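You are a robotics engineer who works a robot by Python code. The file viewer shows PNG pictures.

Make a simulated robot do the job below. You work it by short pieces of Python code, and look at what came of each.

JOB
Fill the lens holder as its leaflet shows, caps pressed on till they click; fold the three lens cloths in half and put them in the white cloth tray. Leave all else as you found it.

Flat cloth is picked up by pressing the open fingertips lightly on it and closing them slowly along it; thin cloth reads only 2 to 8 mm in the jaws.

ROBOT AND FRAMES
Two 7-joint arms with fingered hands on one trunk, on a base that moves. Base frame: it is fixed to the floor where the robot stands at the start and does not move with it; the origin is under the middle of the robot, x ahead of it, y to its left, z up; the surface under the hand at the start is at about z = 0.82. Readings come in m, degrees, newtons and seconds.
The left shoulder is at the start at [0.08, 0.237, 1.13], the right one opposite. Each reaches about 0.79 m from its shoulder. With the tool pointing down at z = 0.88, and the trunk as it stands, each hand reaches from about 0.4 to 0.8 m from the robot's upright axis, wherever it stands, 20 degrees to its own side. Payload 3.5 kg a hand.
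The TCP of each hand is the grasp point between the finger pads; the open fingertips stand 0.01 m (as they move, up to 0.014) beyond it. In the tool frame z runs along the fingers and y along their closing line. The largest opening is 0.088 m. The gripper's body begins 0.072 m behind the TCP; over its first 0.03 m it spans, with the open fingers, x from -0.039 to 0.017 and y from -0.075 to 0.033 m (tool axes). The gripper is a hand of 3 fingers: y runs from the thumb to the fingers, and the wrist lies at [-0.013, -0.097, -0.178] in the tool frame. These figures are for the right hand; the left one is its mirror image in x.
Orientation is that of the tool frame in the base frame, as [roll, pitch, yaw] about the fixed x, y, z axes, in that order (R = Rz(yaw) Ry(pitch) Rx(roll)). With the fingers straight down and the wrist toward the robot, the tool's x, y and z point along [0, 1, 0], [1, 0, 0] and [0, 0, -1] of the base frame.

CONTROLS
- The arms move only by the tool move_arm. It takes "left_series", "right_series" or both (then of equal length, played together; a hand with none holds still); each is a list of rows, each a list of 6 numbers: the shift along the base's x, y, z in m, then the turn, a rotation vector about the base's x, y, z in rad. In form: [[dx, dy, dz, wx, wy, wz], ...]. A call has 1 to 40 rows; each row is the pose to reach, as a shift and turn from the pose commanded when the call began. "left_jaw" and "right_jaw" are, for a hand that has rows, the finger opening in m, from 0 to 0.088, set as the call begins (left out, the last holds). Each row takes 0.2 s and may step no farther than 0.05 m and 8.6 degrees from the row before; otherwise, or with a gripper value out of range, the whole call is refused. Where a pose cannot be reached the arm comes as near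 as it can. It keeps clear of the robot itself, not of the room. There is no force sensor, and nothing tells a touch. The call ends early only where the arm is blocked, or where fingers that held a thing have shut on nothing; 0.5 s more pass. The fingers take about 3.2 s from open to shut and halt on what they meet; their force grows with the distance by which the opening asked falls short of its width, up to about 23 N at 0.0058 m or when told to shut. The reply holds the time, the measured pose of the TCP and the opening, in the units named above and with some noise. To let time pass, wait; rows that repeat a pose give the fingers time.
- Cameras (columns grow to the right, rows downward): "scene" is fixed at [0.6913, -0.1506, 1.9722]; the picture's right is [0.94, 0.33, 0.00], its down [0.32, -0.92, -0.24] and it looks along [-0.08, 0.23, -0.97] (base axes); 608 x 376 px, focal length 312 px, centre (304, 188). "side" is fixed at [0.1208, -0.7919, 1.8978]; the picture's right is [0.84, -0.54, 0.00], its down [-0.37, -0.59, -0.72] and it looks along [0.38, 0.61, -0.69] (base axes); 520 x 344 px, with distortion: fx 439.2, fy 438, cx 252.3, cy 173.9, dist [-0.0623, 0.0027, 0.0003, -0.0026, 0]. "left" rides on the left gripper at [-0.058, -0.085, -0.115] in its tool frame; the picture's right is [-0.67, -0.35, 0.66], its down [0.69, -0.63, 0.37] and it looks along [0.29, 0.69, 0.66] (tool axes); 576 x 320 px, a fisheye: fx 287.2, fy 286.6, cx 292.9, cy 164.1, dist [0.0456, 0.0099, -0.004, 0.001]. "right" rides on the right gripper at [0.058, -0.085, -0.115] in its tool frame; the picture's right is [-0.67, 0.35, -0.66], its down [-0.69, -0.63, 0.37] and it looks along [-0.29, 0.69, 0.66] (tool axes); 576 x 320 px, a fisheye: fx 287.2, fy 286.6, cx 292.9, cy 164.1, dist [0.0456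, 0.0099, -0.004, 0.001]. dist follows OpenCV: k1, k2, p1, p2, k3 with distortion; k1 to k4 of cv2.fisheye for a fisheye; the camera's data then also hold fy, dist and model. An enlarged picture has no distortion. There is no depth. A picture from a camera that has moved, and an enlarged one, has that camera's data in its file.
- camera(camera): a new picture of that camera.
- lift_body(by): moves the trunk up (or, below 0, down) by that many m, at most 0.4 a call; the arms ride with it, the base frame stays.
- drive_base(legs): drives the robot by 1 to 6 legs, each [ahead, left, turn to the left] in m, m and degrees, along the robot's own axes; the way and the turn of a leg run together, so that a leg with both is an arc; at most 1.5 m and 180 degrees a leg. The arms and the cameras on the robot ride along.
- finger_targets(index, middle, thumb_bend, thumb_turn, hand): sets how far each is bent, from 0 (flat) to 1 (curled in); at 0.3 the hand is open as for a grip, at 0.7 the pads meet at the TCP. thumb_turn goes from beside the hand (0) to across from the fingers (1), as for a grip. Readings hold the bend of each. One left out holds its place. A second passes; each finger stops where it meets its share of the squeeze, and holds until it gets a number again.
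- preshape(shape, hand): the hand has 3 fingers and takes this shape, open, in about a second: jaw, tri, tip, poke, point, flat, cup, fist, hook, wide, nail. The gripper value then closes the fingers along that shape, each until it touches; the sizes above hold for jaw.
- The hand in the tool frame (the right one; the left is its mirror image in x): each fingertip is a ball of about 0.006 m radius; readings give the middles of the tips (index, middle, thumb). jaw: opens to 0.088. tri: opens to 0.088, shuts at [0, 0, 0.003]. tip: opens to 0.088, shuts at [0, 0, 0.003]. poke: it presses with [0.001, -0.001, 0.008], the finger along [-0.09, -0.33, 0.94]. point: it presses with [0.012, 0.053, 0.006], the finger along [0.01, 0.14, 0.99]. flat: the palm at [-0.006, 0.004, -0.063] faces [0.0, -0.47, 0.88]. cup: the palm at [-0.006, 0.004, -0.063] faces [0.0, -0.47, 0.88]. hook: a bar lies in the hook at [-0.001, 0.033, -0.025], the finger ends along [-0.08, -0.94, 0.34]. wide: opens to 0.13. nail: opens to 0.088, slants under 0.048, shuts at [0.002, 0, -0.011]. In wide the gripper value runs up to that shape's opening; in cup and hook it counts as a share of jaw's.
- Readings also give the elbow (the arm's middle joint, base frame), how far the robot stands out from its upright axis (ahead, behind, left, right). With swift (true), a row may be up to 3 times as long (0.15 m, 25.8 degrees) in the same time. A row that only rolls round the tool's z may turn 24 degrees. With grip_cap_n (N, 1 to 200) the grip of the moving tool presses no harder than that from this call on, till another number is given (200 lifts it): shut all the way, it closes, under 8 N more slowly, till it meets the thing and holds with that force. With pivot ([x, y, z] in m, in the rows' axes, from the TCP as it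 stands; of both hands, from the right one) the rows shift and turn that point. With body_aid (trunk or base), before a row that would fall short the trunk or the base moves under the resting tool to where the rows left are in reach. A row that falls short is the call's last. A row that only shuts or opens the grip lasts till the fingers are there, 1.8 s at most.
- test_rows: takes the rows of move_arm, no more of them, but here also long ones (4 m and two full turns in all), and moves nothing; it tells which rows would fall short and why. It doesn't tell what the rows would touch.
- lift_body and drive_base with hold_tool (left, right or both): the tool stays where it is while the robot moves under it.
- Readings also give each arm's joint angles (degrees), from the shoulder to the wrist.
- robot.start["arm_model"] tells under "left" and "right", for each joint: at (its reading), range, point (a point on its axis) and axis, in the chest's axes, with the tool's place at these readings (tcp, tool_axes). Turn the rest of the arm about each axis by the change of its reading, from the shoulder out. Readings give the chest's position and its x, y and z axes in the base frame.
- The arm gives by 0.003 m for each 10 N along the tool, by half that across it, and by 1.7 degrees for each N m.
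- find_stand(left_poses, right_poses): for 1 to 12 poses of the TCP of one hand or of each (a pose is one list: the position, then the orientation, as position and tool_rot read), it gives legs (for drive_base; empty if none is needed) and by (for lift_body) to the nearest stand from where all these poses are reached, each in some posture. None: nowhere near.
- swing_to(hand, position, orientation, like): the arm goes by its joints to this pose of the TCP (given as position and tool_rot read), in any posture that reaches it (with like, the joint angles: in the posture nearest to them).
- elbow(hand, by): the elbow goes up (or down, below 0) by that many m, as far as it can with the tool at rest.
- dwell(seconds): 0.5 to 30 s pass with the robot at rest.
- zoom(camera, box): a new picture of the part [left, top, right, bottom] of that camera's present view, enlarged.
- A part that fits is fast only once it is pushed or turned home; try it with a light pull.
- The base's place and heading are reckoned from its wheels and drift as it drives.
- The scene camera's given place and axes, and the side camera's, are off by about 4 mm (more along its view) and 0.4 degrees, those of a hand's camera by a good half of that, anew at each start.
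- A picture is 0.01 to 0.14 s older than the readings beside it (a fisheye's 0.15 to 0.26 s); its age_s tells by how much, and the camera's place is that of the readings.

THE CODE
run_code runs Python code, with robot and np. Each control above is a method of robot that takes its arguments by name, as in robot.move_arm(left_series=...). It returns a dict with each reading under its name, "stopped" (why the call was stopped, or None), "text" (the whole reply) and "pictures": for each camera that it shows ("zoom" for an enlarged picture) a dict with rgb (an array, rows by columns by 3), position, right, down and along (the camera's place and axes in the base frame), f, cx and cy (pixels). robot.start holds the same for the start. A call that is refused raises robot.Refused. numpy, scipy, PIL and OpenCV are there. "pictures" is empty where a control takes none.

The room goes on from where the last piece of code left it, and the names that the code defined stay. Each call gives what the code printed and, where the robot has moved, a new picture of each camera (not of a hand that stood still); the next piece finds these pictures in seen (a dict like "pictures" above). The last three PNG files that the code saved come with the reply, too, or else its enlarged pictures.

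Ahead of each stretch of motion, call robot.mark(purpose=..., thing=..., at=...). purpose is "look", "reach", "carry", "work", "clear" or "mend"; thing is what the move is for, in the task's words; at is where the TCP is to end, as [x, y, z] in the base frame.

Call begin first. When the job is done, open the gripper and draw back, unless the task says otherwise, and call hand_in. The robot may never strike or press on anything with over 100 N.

Request:
begin()

```text
The code runs in /workdir/runs/start0.
time: 0.0
left_position: [0.4176, 0.1558, 0.998]
left_tool_rot: [-180.0, 0.1, 90.0]
left_opening: 0.0878
left_shape: jaw
left_bend: [0.3, 0.3, 0.3, 0.97]
left_fingertips: [[-0.0047, 0.049, 0.0021], [0.0096, 0.05, 0.0033], [-0.0004, -0.0489, 0.0015]]
left_joint angles: [70.4, 62.2, -41.7, 140.9, 106.1, -130.1, 129.4]
left_elbow: [0.299, 0.443, 1.099]
right_position: [0.5517, -0.1839, 1.0442]
right_tool_rot: [-179.8, 0.0, 90.1]
right_opening: 0.0875
right_shape: jaw
right_bend: [0.3, 0.3, 0.3, 0.97]
right_fingertips: [[0.005, 0.0496, 0.0017], [-0.0093, 0.0499, 0.0027], [0.0004, -0.0502, 0.0003]]
right_joint angles: [70.6, -14.4, 29.7, 109.8, 42.9, -162.9, 52.1]
right_elbow: [0.317, -0.116, 0.984]
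trunk travel left (down, up): [-0.204, 0.251]
robot x, y, heading: [-0.0018, -0.0038, 0.1]
stands out: [0.62, 0.23, 0.52, 0.32]
chest position: [0.024, 0.0009, 1.1259]
chest axes: [[0.9856, -0.0001, -0.1692], [0.0, 1.0, -0.0008], [0.1692, 0.0008, 0.9856]]
at 0 s; pictures: scene, right, left, side
```

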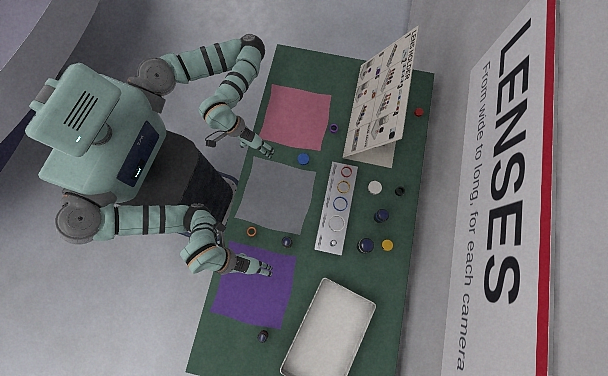

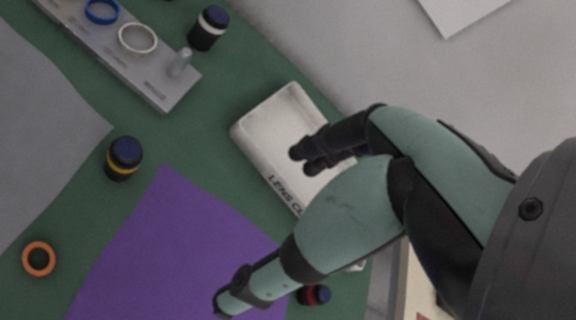

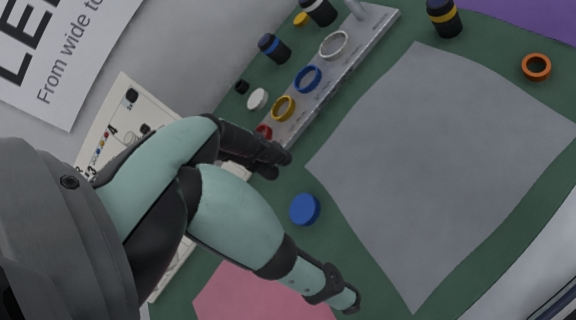

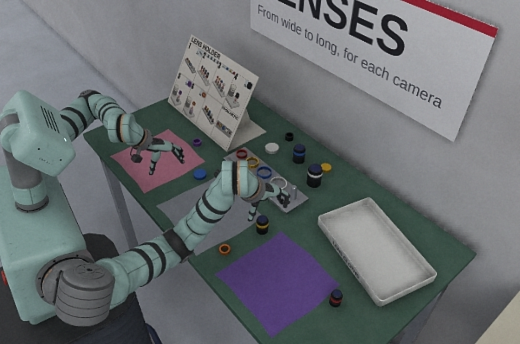

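```python
from PIL import Image
import cv2, json
def Z(cam, box, name):
    r = robot.zoom(camera=cam, box=box)
    p = r['pictures']['zoom']
    Image.fromarray(p['rgb']).save(name)
    print(name, p['rgb'].shape, {k:v for k,v in p.items() if k!='rgb'})
    return p
zl1=Z('side',[160,30,270,155],'leaf_side.png')
zl2=Z('scene',[335,20,435,170],'leaf_scene.png')
zh=Z('scene',[300,150,420,270],'holder.png')
print(robot.start.keys())
print(robot.start['arm_model'])
```

```text
leaf_side.png (347, 520, 3) {'position': array([ 0.1208, -0.7919,  1.8978]), 'right': array([ 0.8448, -0.5351,  0.    ]), 'down': array([-0.3718, -0.587 , -0.7192]), 'along': array([ 0.3848,  0.6076, -0.6948]), 'f': 1202.3, 'cx': 362.6, 'cy': 398.5, 'age_s': 0.036}
leaf_scene.png (376, 608, 3) {'position': array([ 0.6913, -0.1506,  1.9722]), 'right': array([0.9435, 0.3314, 0.    ]), 'down': array([ 0.3218, -0.9161, -0.2393]), 'along': array([-0.0793,  0.2257, -0.971 ]), 'f': 781.9, 'cx': 101.0, 'cy': 421.1, 'age_s': 0.023}
holder.png (376, 608, 3) {'position': array([ 0.6913, -0.1506,  1.9722]), 'right': array([0.9435, 0.3314, 0.    ]), 'down': array([ 0.3218, -0.9161, -0.2393]), 'along': array([-0.0793,  0.2257, -0.971 ]), 'f': 977.4, 'cx': 128.5, 'cy': 119.1, 'age_s': 0.023}
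dict_keys(['stopped', 'text', 'time', 'left_position', 'left_tool_rot', 'left_opening', 'left_shape', 'left_bend', 'left_fingertips', 'left_joint angles', 'left_elbow', 'right_position', 'right_tool_rot', 'right_opening', 'right_shape', 'right_bend', 'right_fingertips', 'right_joint angles', 'right_elbow', 'trunk travel left (down, up)', 'robot x, y, heading', 'stands out', 'chest position', 'chest axes', 'pictures', 'arm_model'])
{'left': {'at': [70.41, 62.18, -41.65, 140.95, 106.06, -130.13, 129.42], 'range': [[-66.0, 170.0], [-23.0, 147.0], [-147.0, 147.0], [2.0, 144.0], [-164.0, 164.0], [-164.0, 164.0], [-172.0, 172.0]], 'point': [[0.0359, 0.1721, 0.0009], [0.0546, 0.2356, 0.0136], [0.1148, 0.3029, 0.0123], [0.2752, 0.4424, 0.0203], [0.2954, 0.3541, 0.0519], [0.2796, 0.1668, 0.1013], [0.3197, 0.1668, 0.0637]], 'axis': [[0.0012, -0.9551, -0.2963], [0.3322, -0.2791, 0.901], [-0.6663, -0.7456, 0.0147], [0.2781, -0.2667, -0.9228], [0.0815, 0.9638, -0.254], [-0.8223, 0.5497, -0.147], [-0.7305, -0.0002, 0.6829]], 'slides': [False, False, False, False, False, False, False], 'tcp': [0.4056, 0.1541, -0.0572], 'tool_axes': [[-0.0002, 1.0, 0.0], [0.985, 0.0002, 0.1724], [0.1724, 0.0001, -0.985]]}, 'right': {'at': [70.59, -14.38, 29.74, 109.79, 42.91, -162.85, 52.14], 'range': [[-66.0, 170.0], [-23.0, 147.0], [-147.0, 147.0], [2.0, 144.0], [-164.0, 164.0], [-164.0, 164.0], [-172.0, 172.0]], 'point': [[0.0359, -0.1739, 0.0006], [0.0547, -0.2374, 0.0133], [0.1274, -0.1997, -0.0248], [0.3124, -0.1173, -0.0899], [0.3602, -0.1369, -0.0091], [0.4043, -0.1987, 0.1698], [0.4444, -0.1986, 0.1321]], 'axis': [[-0.0009, -0.9556, 0.2947], [-0.3292, -0.278, -0.9024], [0.805, 0.4169, -0.4221], [0.2652, -0.8893, -0.3725], [0.2268, -0.318, 0.9206], [0.8341, -0.5293, 0.155], [0.7284, 0.0022, -0.6852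]], 'slides': [False, False, False, False, False, False, False], 'tcp': [0.5299, -0.1856, 0.011], 'tool_axes': [[-0.0027, 1.0, 0.0003], [0.9856, 0.0026, 0.1693], [0.1693, 0.0008, -0.9856]]}}
at 0 s; pictures: leaf_side.png, leaf_scene.png, holder.png
```

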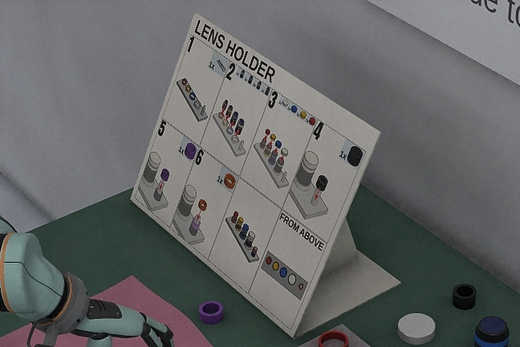

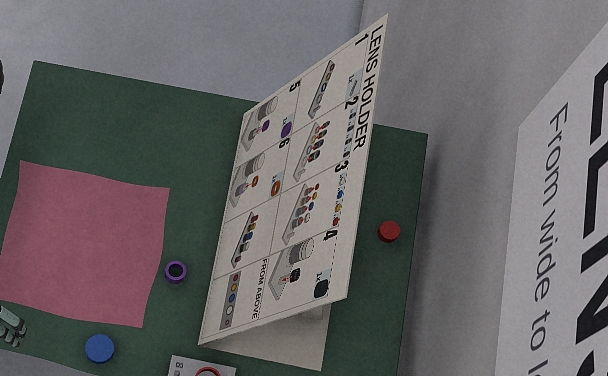

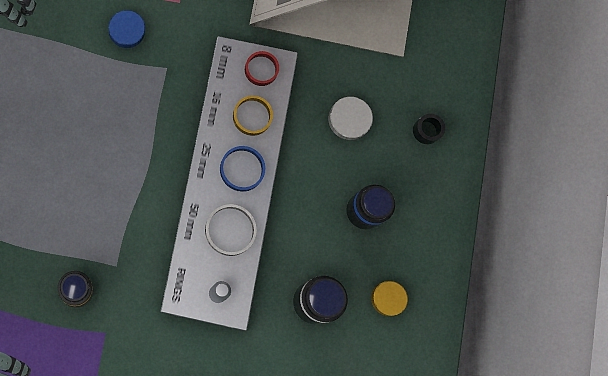

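```python
a=Z('side',[175,35,250,92],'a.png')
b=Z('side',[195,60,270,115],'b.png')
c=Z('side',[165,75,245,130],'c.png')
for n in 'abc':
    im=Image.open(n+'.png'); im.resize((im.width*2,im.height*2),Image.LANCZOS).save(n+'.png')
```

```text
a.png (347, 520, 3) {'position': array([ 0.1208, -0.7919,  1.8978]), 'right': array([ 0.8448, -0.5351,  0.    ]), 'down': array([-0.3718, -0.587 , -0.7192]), 'along': array([ 0.3848,  0.6076, -0.6948]), 'f': 2622.6, 'cx': 498.5, 'cy': 838.2, 'age_s': 0.036}
b.png (347, 520, 3) {'position': array([ 0.1208, -0.7919,  1.8978]), 'right': array([ 0.8448, -0.5351,  0.    ]), 'down': array([-0.3718, -0.587 , -0.7192]), 'along': array([ 0.3848,  0.6076, -0.6948]), 'f': 2733.3, 'cx': 383.2, 'cy': 714.3, 'age_s': 0.036}
c.png (347, 520, 3) {'position': array([ 0.1208, -0.7919,  1.8978]), 'right': array([ 0.8448, -0.5351,  0.    ]), 'down': array([-0.3718, -0.587 , -0.7192]), 'along': array([ 0.3848,  0.6076, -0.6948]), 'f': 2737.5, 'cx': 555.6, 'cy': 621.1, 'age_s': 0.036}
at 0 s; pictures: a.png, b.png, c.png
```

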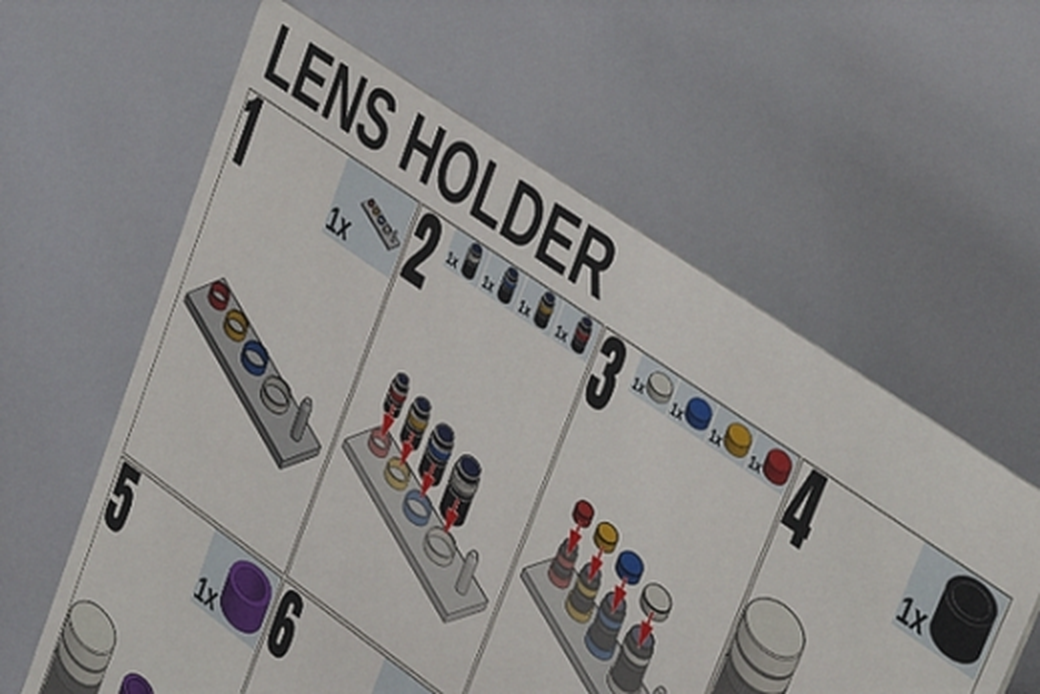

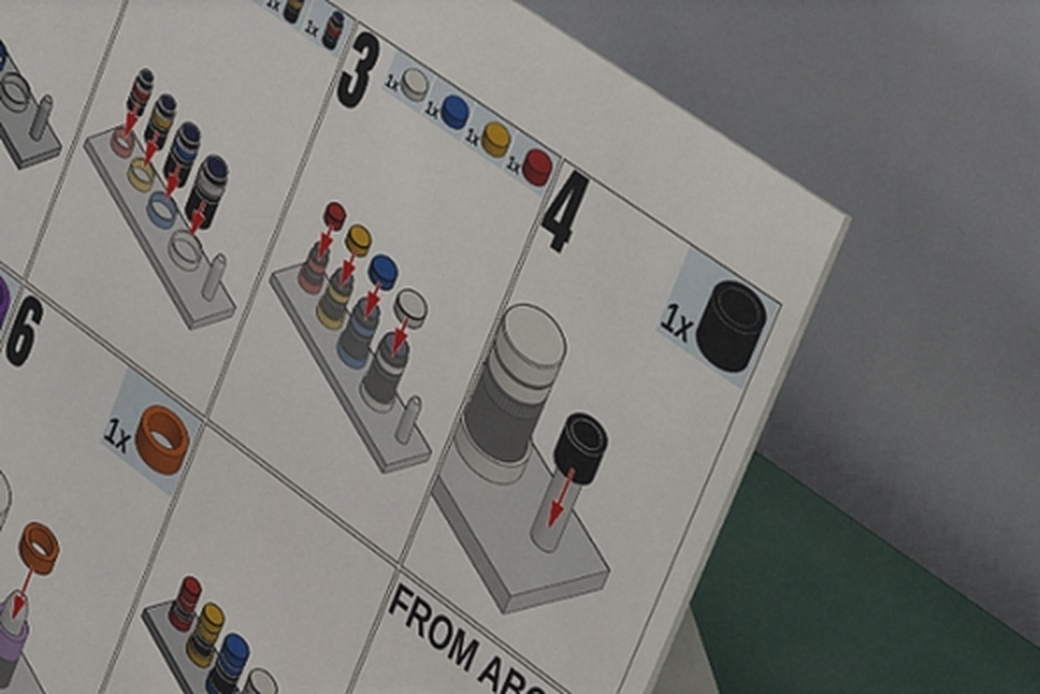

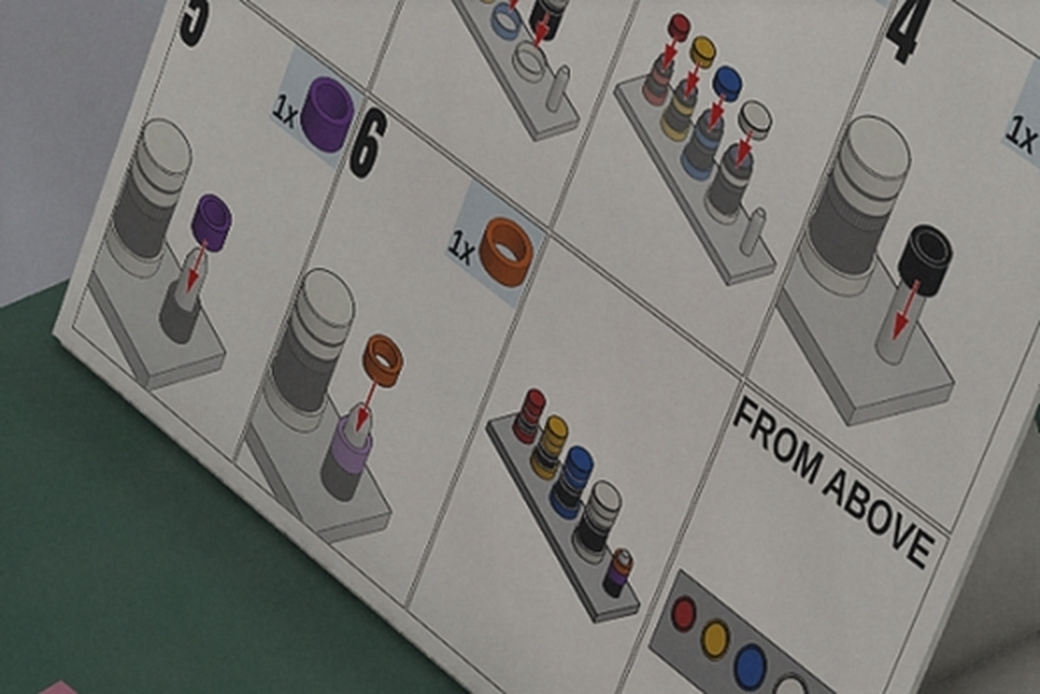

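```python
def up(name,k=2):
    im=Image.open(name); im.resize((im.width*k,im.height*k),Image.LANCZOS).save(name)
s1=Z('side',[215,125,335,205],'a.png');up('a.png')
s2=Z('side',[200,195,350,320],'b.png');up('b.png')
s3=Z('scene',[200,210,420,376],'c.png');up('c.png')
```

```text
a.png (347, 520, 3) {'position': array([ 0.1208, -0.7919,  1.8978]), 'right': array([ 0.8448, -0.5351,  0.    ]), 'down': array([-0.3718, -0.587 , -0.7192]), 'along': array([ 0.3848,  0.6076, -0.6948]), 'f': 1891.1, 'cx': 161.4, 'cy': 212.0, 'age_s': 0.036}
b.png (347, 520, 3) {'position': array([ 0.1208, -0.7919,  1.8978]), 'right': array([ 0.8448, -0.5351,  0.    ]), 'down': array([-0.3718, -0.587 , -0.7192]), 'along': array([ 0.3848,  0.6076, -0.6948]), 'f': 1199.0, 'cx': 196.4, 'cy': -57.9, 'age_s': 0.036}
c.png (376, 608, 3) {'position': array([ 0.6913, -0.1506,  1.9722]), 'right': array([0.9435, 0.3314, 0.    ]), 'down': array([ 0.3218, -0.9161, -0.2393]), 'along': array([-0.0793,  0.2257, -0.971 ]), 'f': 706.6, 'cx': 290.4, 'cy': -49.8, 'age_s': 0.023}
at 0 s; pictures: a.png, b.png, c.png
```

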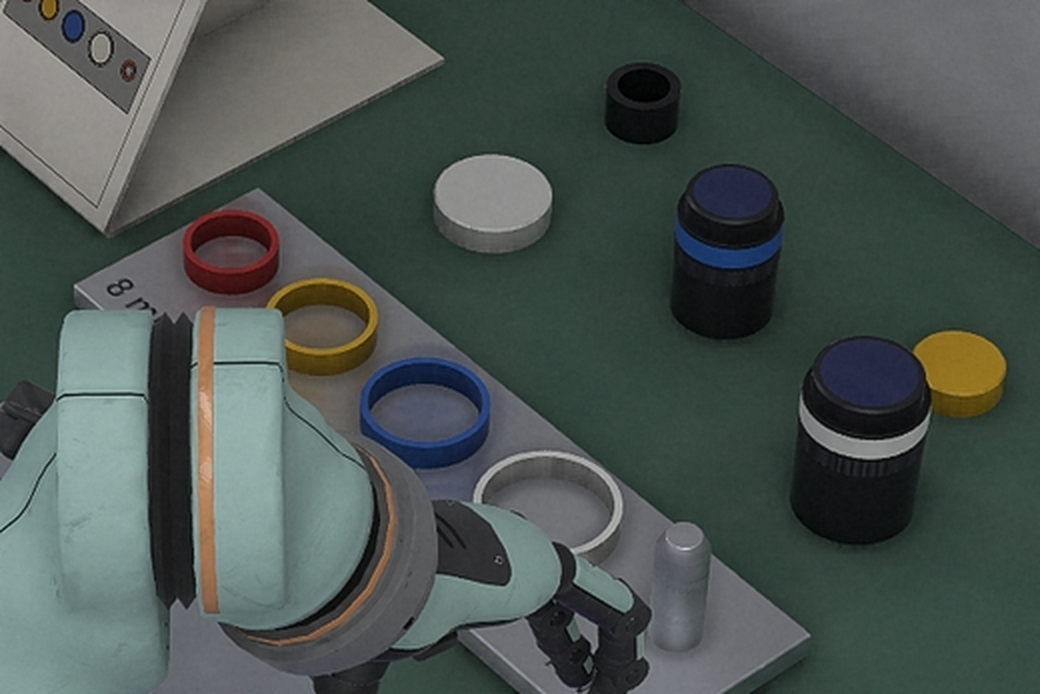

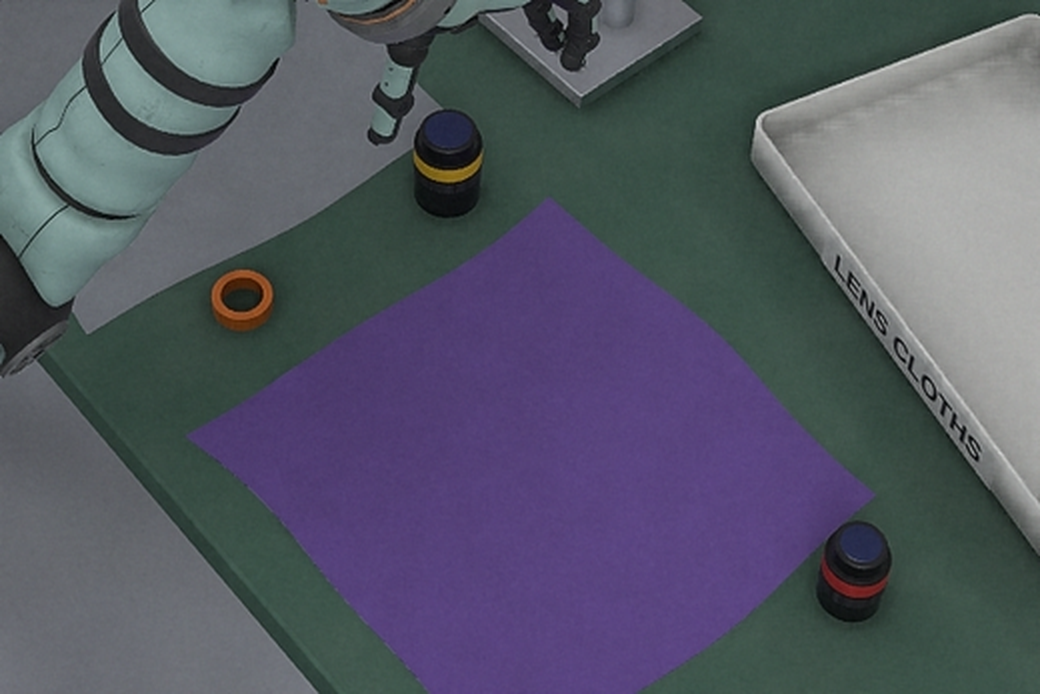

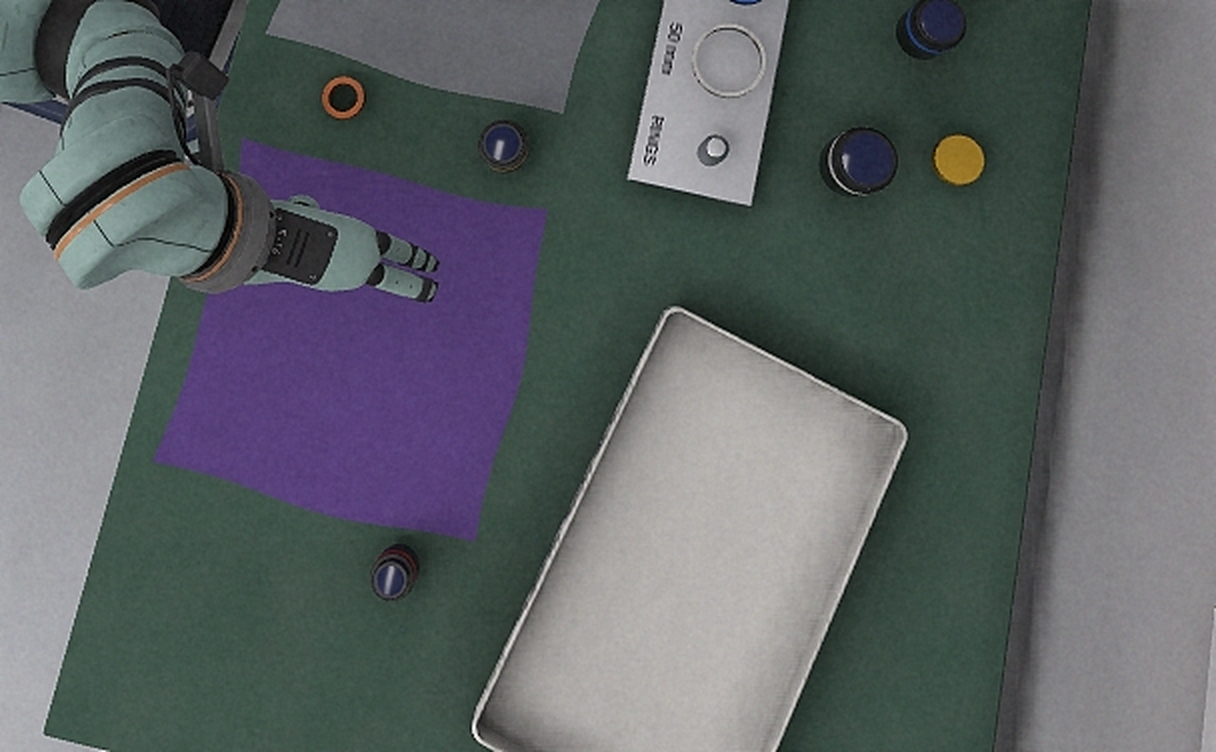

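```python
from scipy.spatial.transform import Rotation as Rot
import numpy as np
np.set_printoptions(precision=4,suppress=True,linewidth=160)
for k,p in robot.start['pictures'].items():
    print(k,{a:b for a,b in p.items() if a!='rgb'})
def axes(p):
    M=np.array([p['right'],p['down'],p['along']],float)
    U,_,Vt=np.linalg.svd(M); return U@Vt
def proj(p,X):
    X=np.atleast_2d(np.asarray(X,float)); c=(X-np.array(p['position']))@axes(p).T
    fx=p['f']; fy=p.get('fy',fx); d=p.get('dist'); m=p.get('model')
    if d is not None and len(d)==4:
        r=np.hypot(c[:,0],c[:,1]); th=np.arctan2(r,c[:,2])
        td=th*(1+d[0]*th**2+d[1]*th**4+d[2]*th**6+d[3]*th**8)
        x=c[:,0]/np.maximum(r,1e-9)*td; y=c[:,1]/np.maximum(r,1e-9)*td
    else:
        x=c[:,0]/c[:,2]; y=c[:,1]/c[:,2]
        if d is not None:
            r2=x*x+y*y; k=1+d[0]*r2+d[1]*r2**2+d[4]*r2**3
            x,y=x*k+2*d[2]*x*y+d[3]*(r2+2*x*x), y*k+d[2]*(r2+2*y*y)+2*d[3]*x*y
    return np.stack([fx*x+p['cx'],fy*y+p['cy']],1)
def ray(p,uv):
    fx=p['f']; fy=p.get('fy',fx); d=p.get('dist')
    x=(uv[0]-p['cx'])/fx; y=(uv[1]-p['cy'])/fy
    if d is not None and len(d)==4:
        td=np.hypot(x,y); th=td
        for _ in range(20): th=td/(1+d[0]*th**2+d[1]*th**4+d[2]*th**6+d[3]*th**8)
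        v=np.array([x/max(td,1e-9)*np.sin(th),y/max(td,1e-9)*np.sin(th),np.cos(th)])
    else:
        if d is not None:
            x0,y0=x,y
            for _ in range(20):
                r2=x*x+y*y; k=1+d[0]*r2+d[1]*r2**2+d[4]*r2**3
                x=(x0-2*d[2]*x*y-d[3]*(r2+2*x*x))/k; y=(y0-d[2]*(r2+2*y*y)-2*d[3]*x*y)/k
        v=np.array([x,y,1.]); v/=np.linalg.norm(v)
    return np.array(p['position'],float), v@axes(p)
def onz(p,uv,z):
    o,v=ray(p,uv); return o+v*(z-o[2])/v[2]
def tri(obs):
    A=np.zeros((3,3));b=np.zeros(3);rs=[ray(p,uv) for p,uv in obs]
    for o,v in rs:
        M=np.eye(3)-np.outer(v,v);A+=M;b+=M@o
    X=np.linalg.solve(A,b)
    return X,[round(float(np.linalg.norm(np.cross(X-o,v))),4) for o,v in rs]
def topmap(p,x0,x1,y0,y1,z,res,name=None,grid=0.05):
    # picture: up = +x, left = +y
    xs=np.arange(x1,x0,-res); ys=np.arange(y1,y0,-res)
    XX,YY=np.meshgrid(xs,ys,indexing='ij')
    uv=proj(p,np.stack([XX.ravel(),YY.ravel(),np.full(XX.size,z)],1)).astype(np.float32)
    im=cv2.remap(p['rgb'],uv[:,0].reshape(XX.shape),uv[:,1].reshape(XX.shape),cv2.INTER_CUBIC)
    if name:
        im2=im.copy()
        if grid:
            for x in np.arange(np.ceil(x0/grid)*grid,x1,grid):
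                r=int(round((x1-x)/res)); ov=im2.copy(); cv2.line(ov,(0,r),(im.shape[1],r),(255,255,0),1); im2=cv2.addWeighted(ov,.3,im2,.7,0); cv2.putText(im2,'%.2f'%x,(0,r),0,0.4,(255,255,0),1)
            for y in np.arange(np.ceil(y0/grid)*grid,y1,grid):
                c=int(round((y1-y)/res)); ov=im2.copy(); cv2.line(ov,(c,0),(c,im.shape[0]),(255,255,0),1); im2=cv2.addWeighted(ov,.3,im2,.7,0); cv2.putText(im2,'%.2f'%y,(c,12),0,0.4,(255,255,0),1)
        Image.fromarray(im2).save(name)
    return im
P0=robot.start['pictures']
topmap(P0['scene'],0.25,1.1,-0.75,0.75,0.82,0.001,'a.png',0.1)
topmap(P0['side'],0.25,1.1,-0.75,0.75,0.82,0.001,'b.png',0.1)
print(tri([(s2,(549/2,198/2)),(s3,(546/2,210/2))]))
print(tri([(s2,(874/2,495/2)),(s3,(476/2,540/2))]))
print(tri([(s2,(187/2,436/2)),(s3,(242/2,138/2))]))
print(tri([(s2,(87/2,333/2)),(s3,(266/2,34/2))]))
```

```text
scene {'position': array([ 0.6913, -0.1506,  1.9722]), 'right': array([0.9435, 0.3314, 0.    ]), 'down': array([ 0.3218, -0.9161, -0.2393]), 'along': array([-0.0793,  0.2257, -0.971 ]), 'f': 311.9, 'cx': 304.0, 'cy': 188.0, 'age_s': 0.023}
right {'position': array([ 0.4663, -0.1257,  1.1604]), 'right': array([ 0.3524, -0.6688,  0.6547]), 'down': array([-0.6292, -0.6872, -0.3634]), 'along': array([ 0.6929, -0.2838, -0.6629]), 'f': 287.2, 'cx': 292.9, 'cy': 164.1, 'fy': 286.6, 'dist': array([ 0.0456,  0.0099, -0.004 ,  0.001 ]), 'model': 'fisheye', 'age_s': 0.204}
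left {'position': array([0.3317, 0.0981, 1.1129]), 'right': array([-0.3488, -0.6707, -0.6546]), 'down': array([-0.6295,  0.6851, -0.3665]), 'along': array([ 0.6943,  0.2843, -0.6612]), 'f': 287.2, 'cx': 292.9, 'cy': 164.1, 'fy': 286.6, 'dist': array([ 0.0456,  0.0099, -0.004 ,  0.001 ]), 'model': 'fisheye', 'age_s': 0.223}
side {'position': array([ 0.1208, -0.7919,  1.8978]), 'right': array([ 0.8448, -0.5351,  0.    ]), 'down': array([-0.3718, -0.587 , -0.7192]), 'along': array([ 0.3848,  0.6076, -0.6948]), 'f': 439.2, 'cx': 252.3, 'cy': 173.9, 'fy': 438.0, 'dist': array([-0.0623,  0.0027,  0.0003, -0.0026,  0.    ]), 'model': 'radial', 'age_s': 0.036}
(array([ 0.6515, -0.1282,  0.8359]), [0.0056, 0.0056])
(array([ 0.6826, -0.3712,  0.8346]), [0.0065, 0.0065])
(array([ 0.4045, -0.1559,  0.8358]), [0.0054, 0.0054])
(array([ 0.3904, -0.0722,  0.8364]), [0.0059, 0.0059])
at 0 s; pictures: a.png, b.png
```

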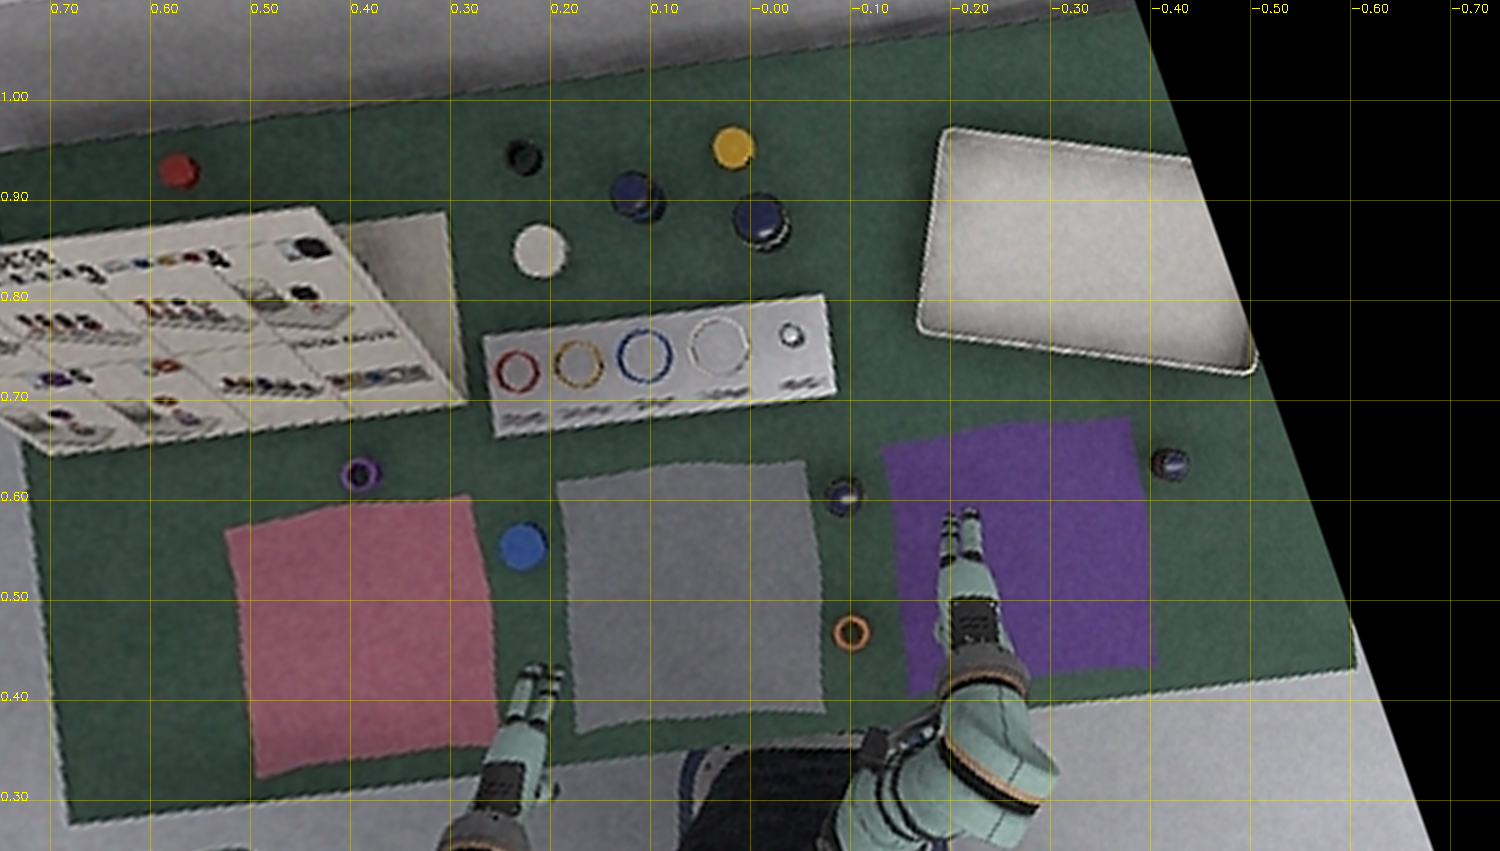

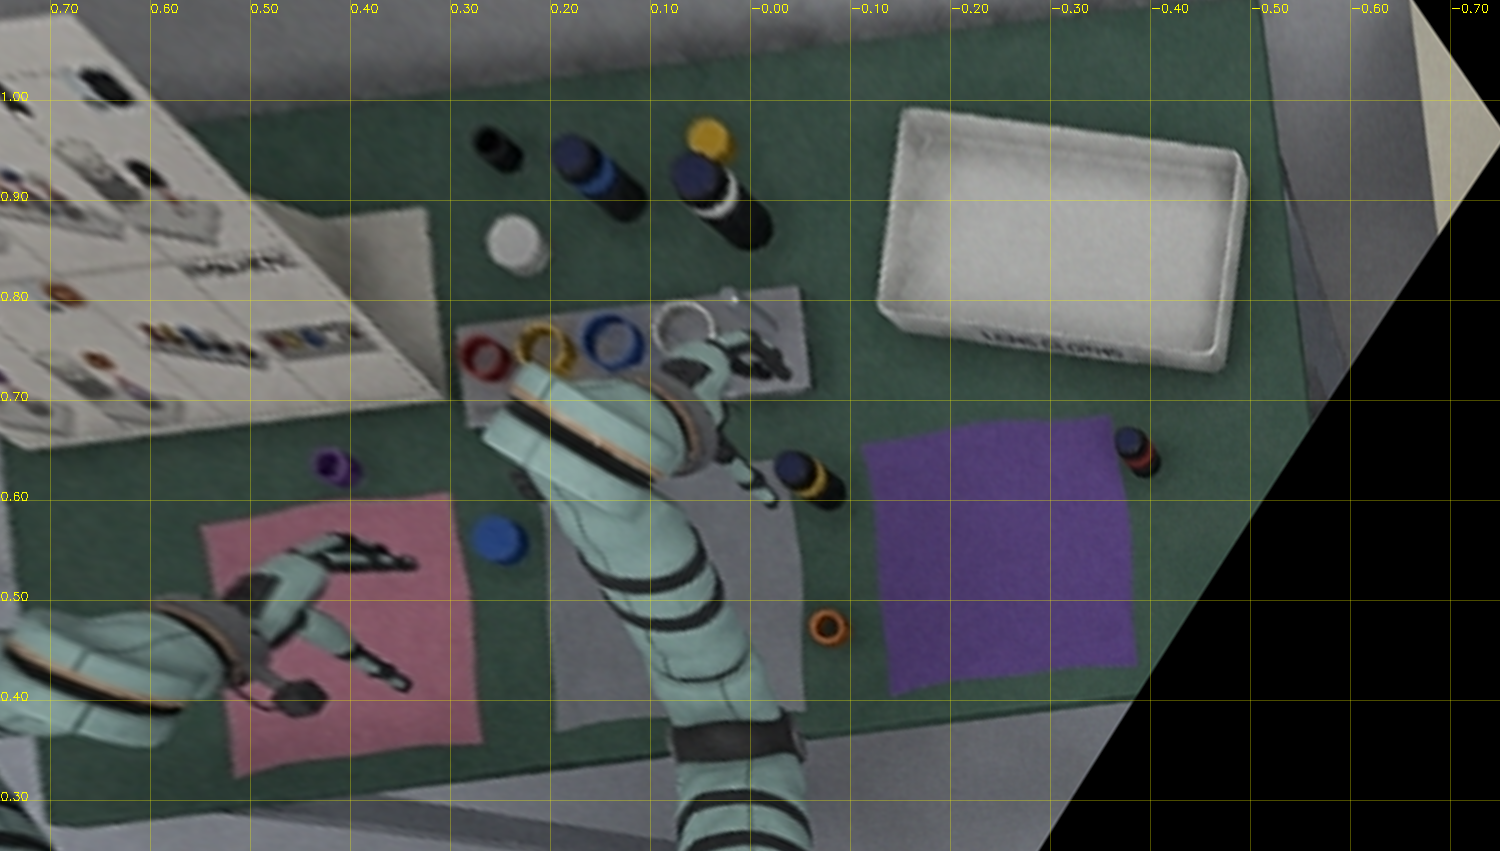

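```python
def Rof(rpy): return Rot.from_euler('xyz',rpy,degrees=True).as_matrix()
PICS={}
LAST=robot.start
def Zp(cam,box,key,save=None,k=2):
    r=robot.zoom(camera=cam,box=[int(round(b)) for b in box]); p=dict(r['pictures']['zoom']); p['cam']=cam
    if cam in('left','right'):
        src=r if cam+'_position' in r else LAST
        p['Rt']=Rof(src[cam+'_tool_rot']); p['tcp']=np.array(src[cam+'_position']); p['tips']=np.array(src[cam+'_fingertips'])
    PICS[key]=p
    if save:
        im=Image.fromarray(p['rgb']); im.resize((int(im.width*k),int(im.height*k)),Image.LANCZOS).save(save)
    return p,r
p,r=Zp('right',[20,0,240,125],'r0a','a.png'); print(r['text']); print({a:b for a,b in p.items() if a!='rgb'})
p,r=Zp('left',[225,0,410,150],'l0a','b.png')
p,r=Zp('right',[0,110,240,300],'r0b','c.png')
```

```text
1.54 times; it has an f, cx and cy of its own
{'position': array([ 0.4663, -0.1257,  1.1604]), 'right': array([ 0.3524, -0.6688,  0.6547]), 'down': array([-0.6292, -0.6872, -0.3634]), 'along': array([ 0.6929, -0.2838, -0.6629]), 'f': 443.0, 'cx': 658.7, 'cy': 517.0, 'age_s': 0.204, 'cam': 'right', 'Rt': array([[-0.0017,  1.    , -0.0035],
       [ 1.    ,  0.0017, -0.    ],
       [ 0.    , -0.0035, -1.    ]]), 'tcp': array([ 0.5517, -0.1839,  1.0442]), 'tips': array([[ 0.005 ,  0.0496,  0.0017],
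       [-0.0093,  0.0499,  0.0027],
       [ 0.0004, -0.0502,  0.0003]])}
at 0 s; pictures: a.png, b.png, c.png
```

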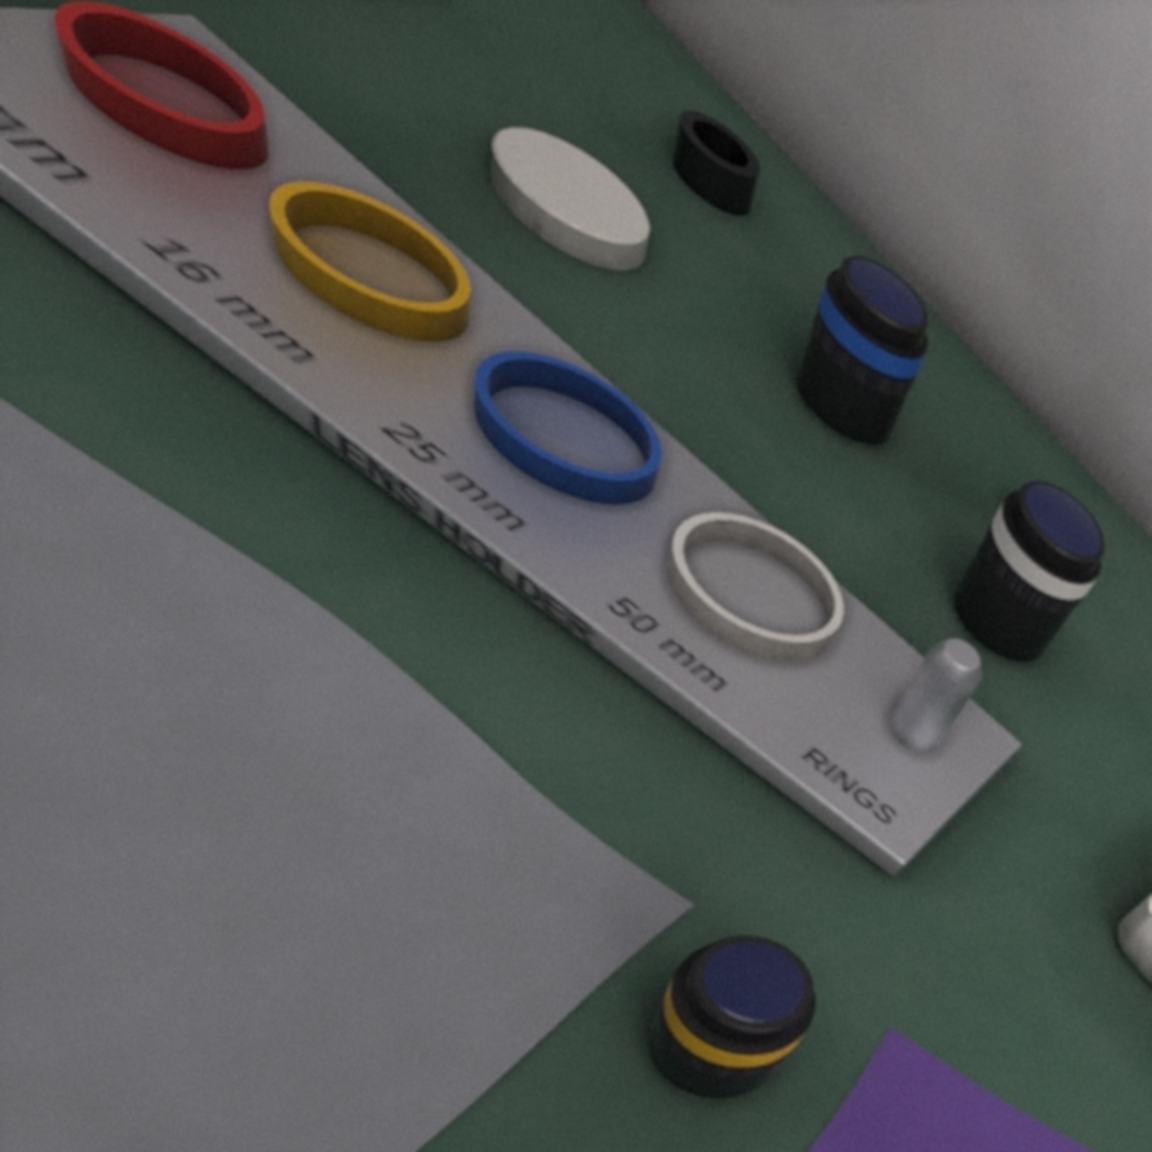

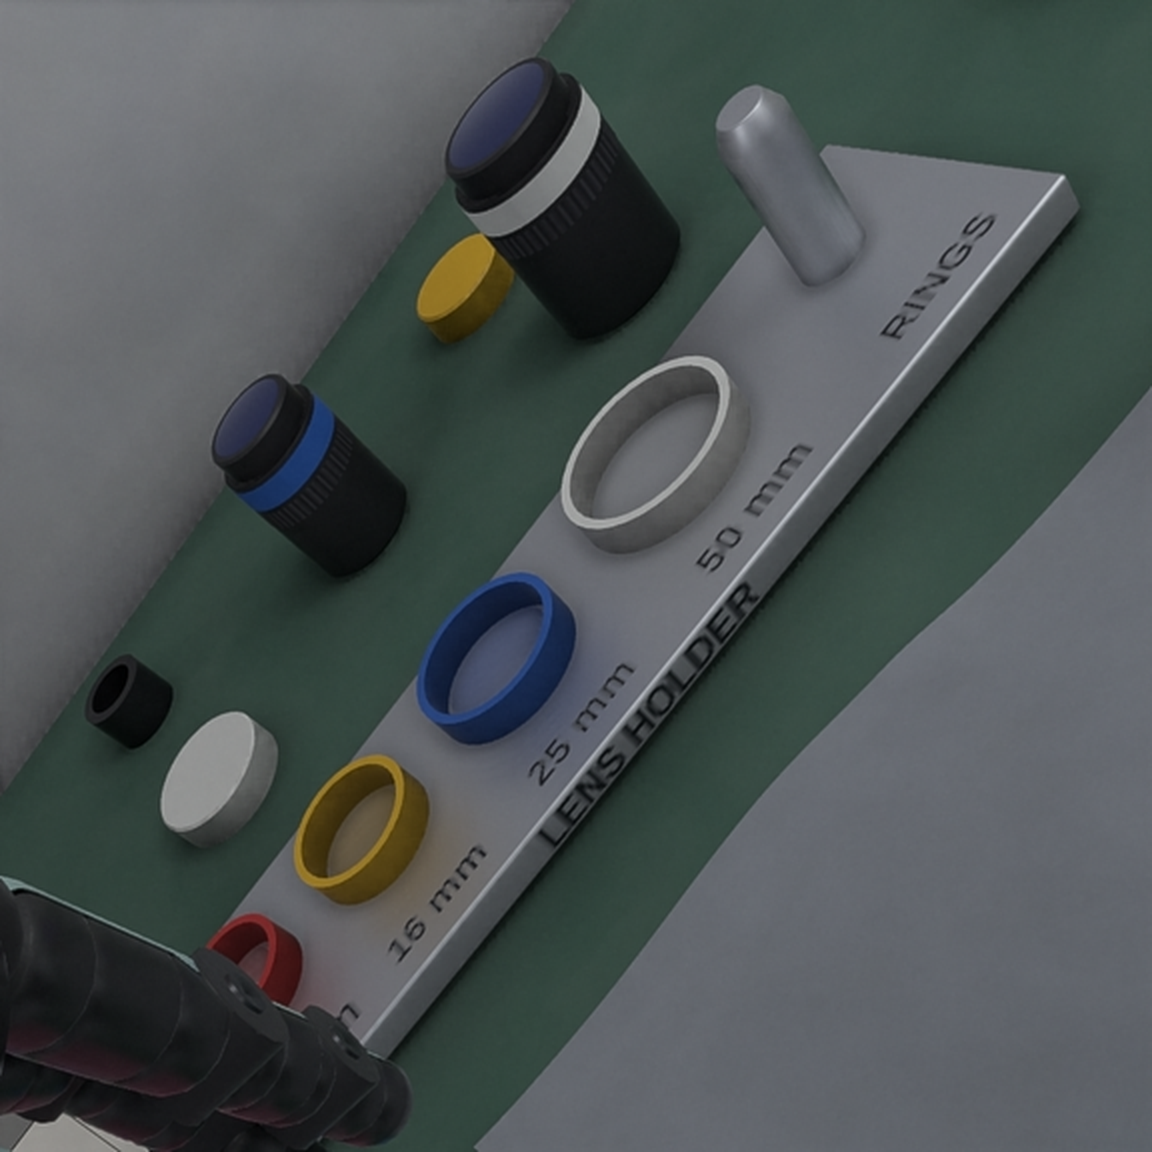

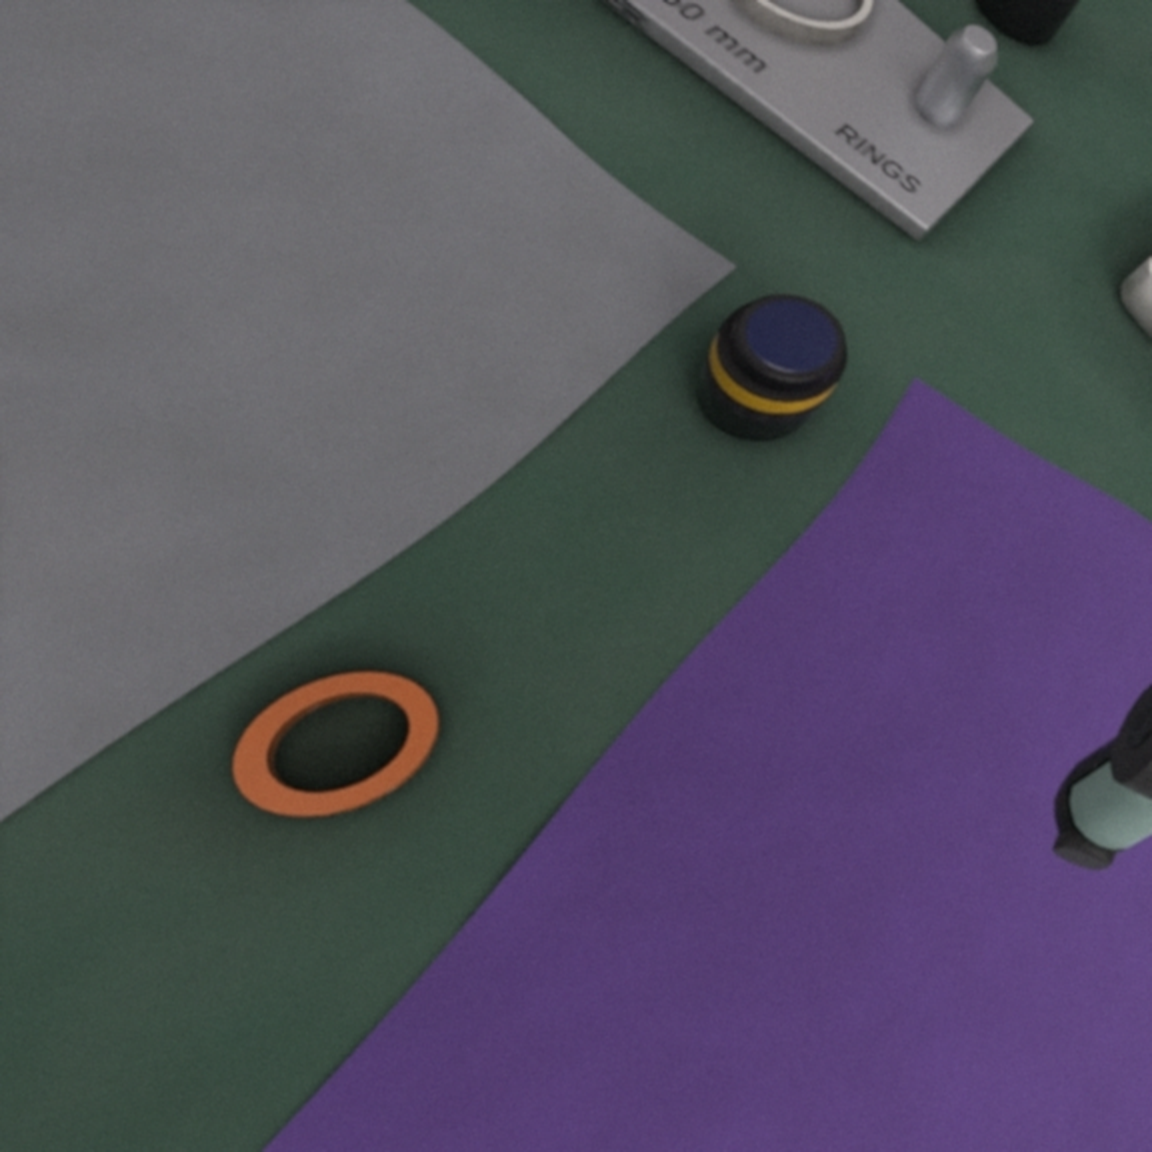

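```python
p,r=Zp('left',[395,0,576,150],'l0b','a.png')
p,r=Zp('left',[170,150,440,320],'l0c','b.png')
p,r=Zp('scene',[300,150,420,270],'c0a','c.png')
for key,pp,cam in(('s0a',s1,'side'),('s0b',s2,'side'),('c0b',s3,'scene'),('c0l',zl2,'scene'),('s0l',zl1,'side')):
    PICS[key]=dict(pp,cam=cam)
```

```text
at 0 s; pictures: a.png, b.png, c.png
```

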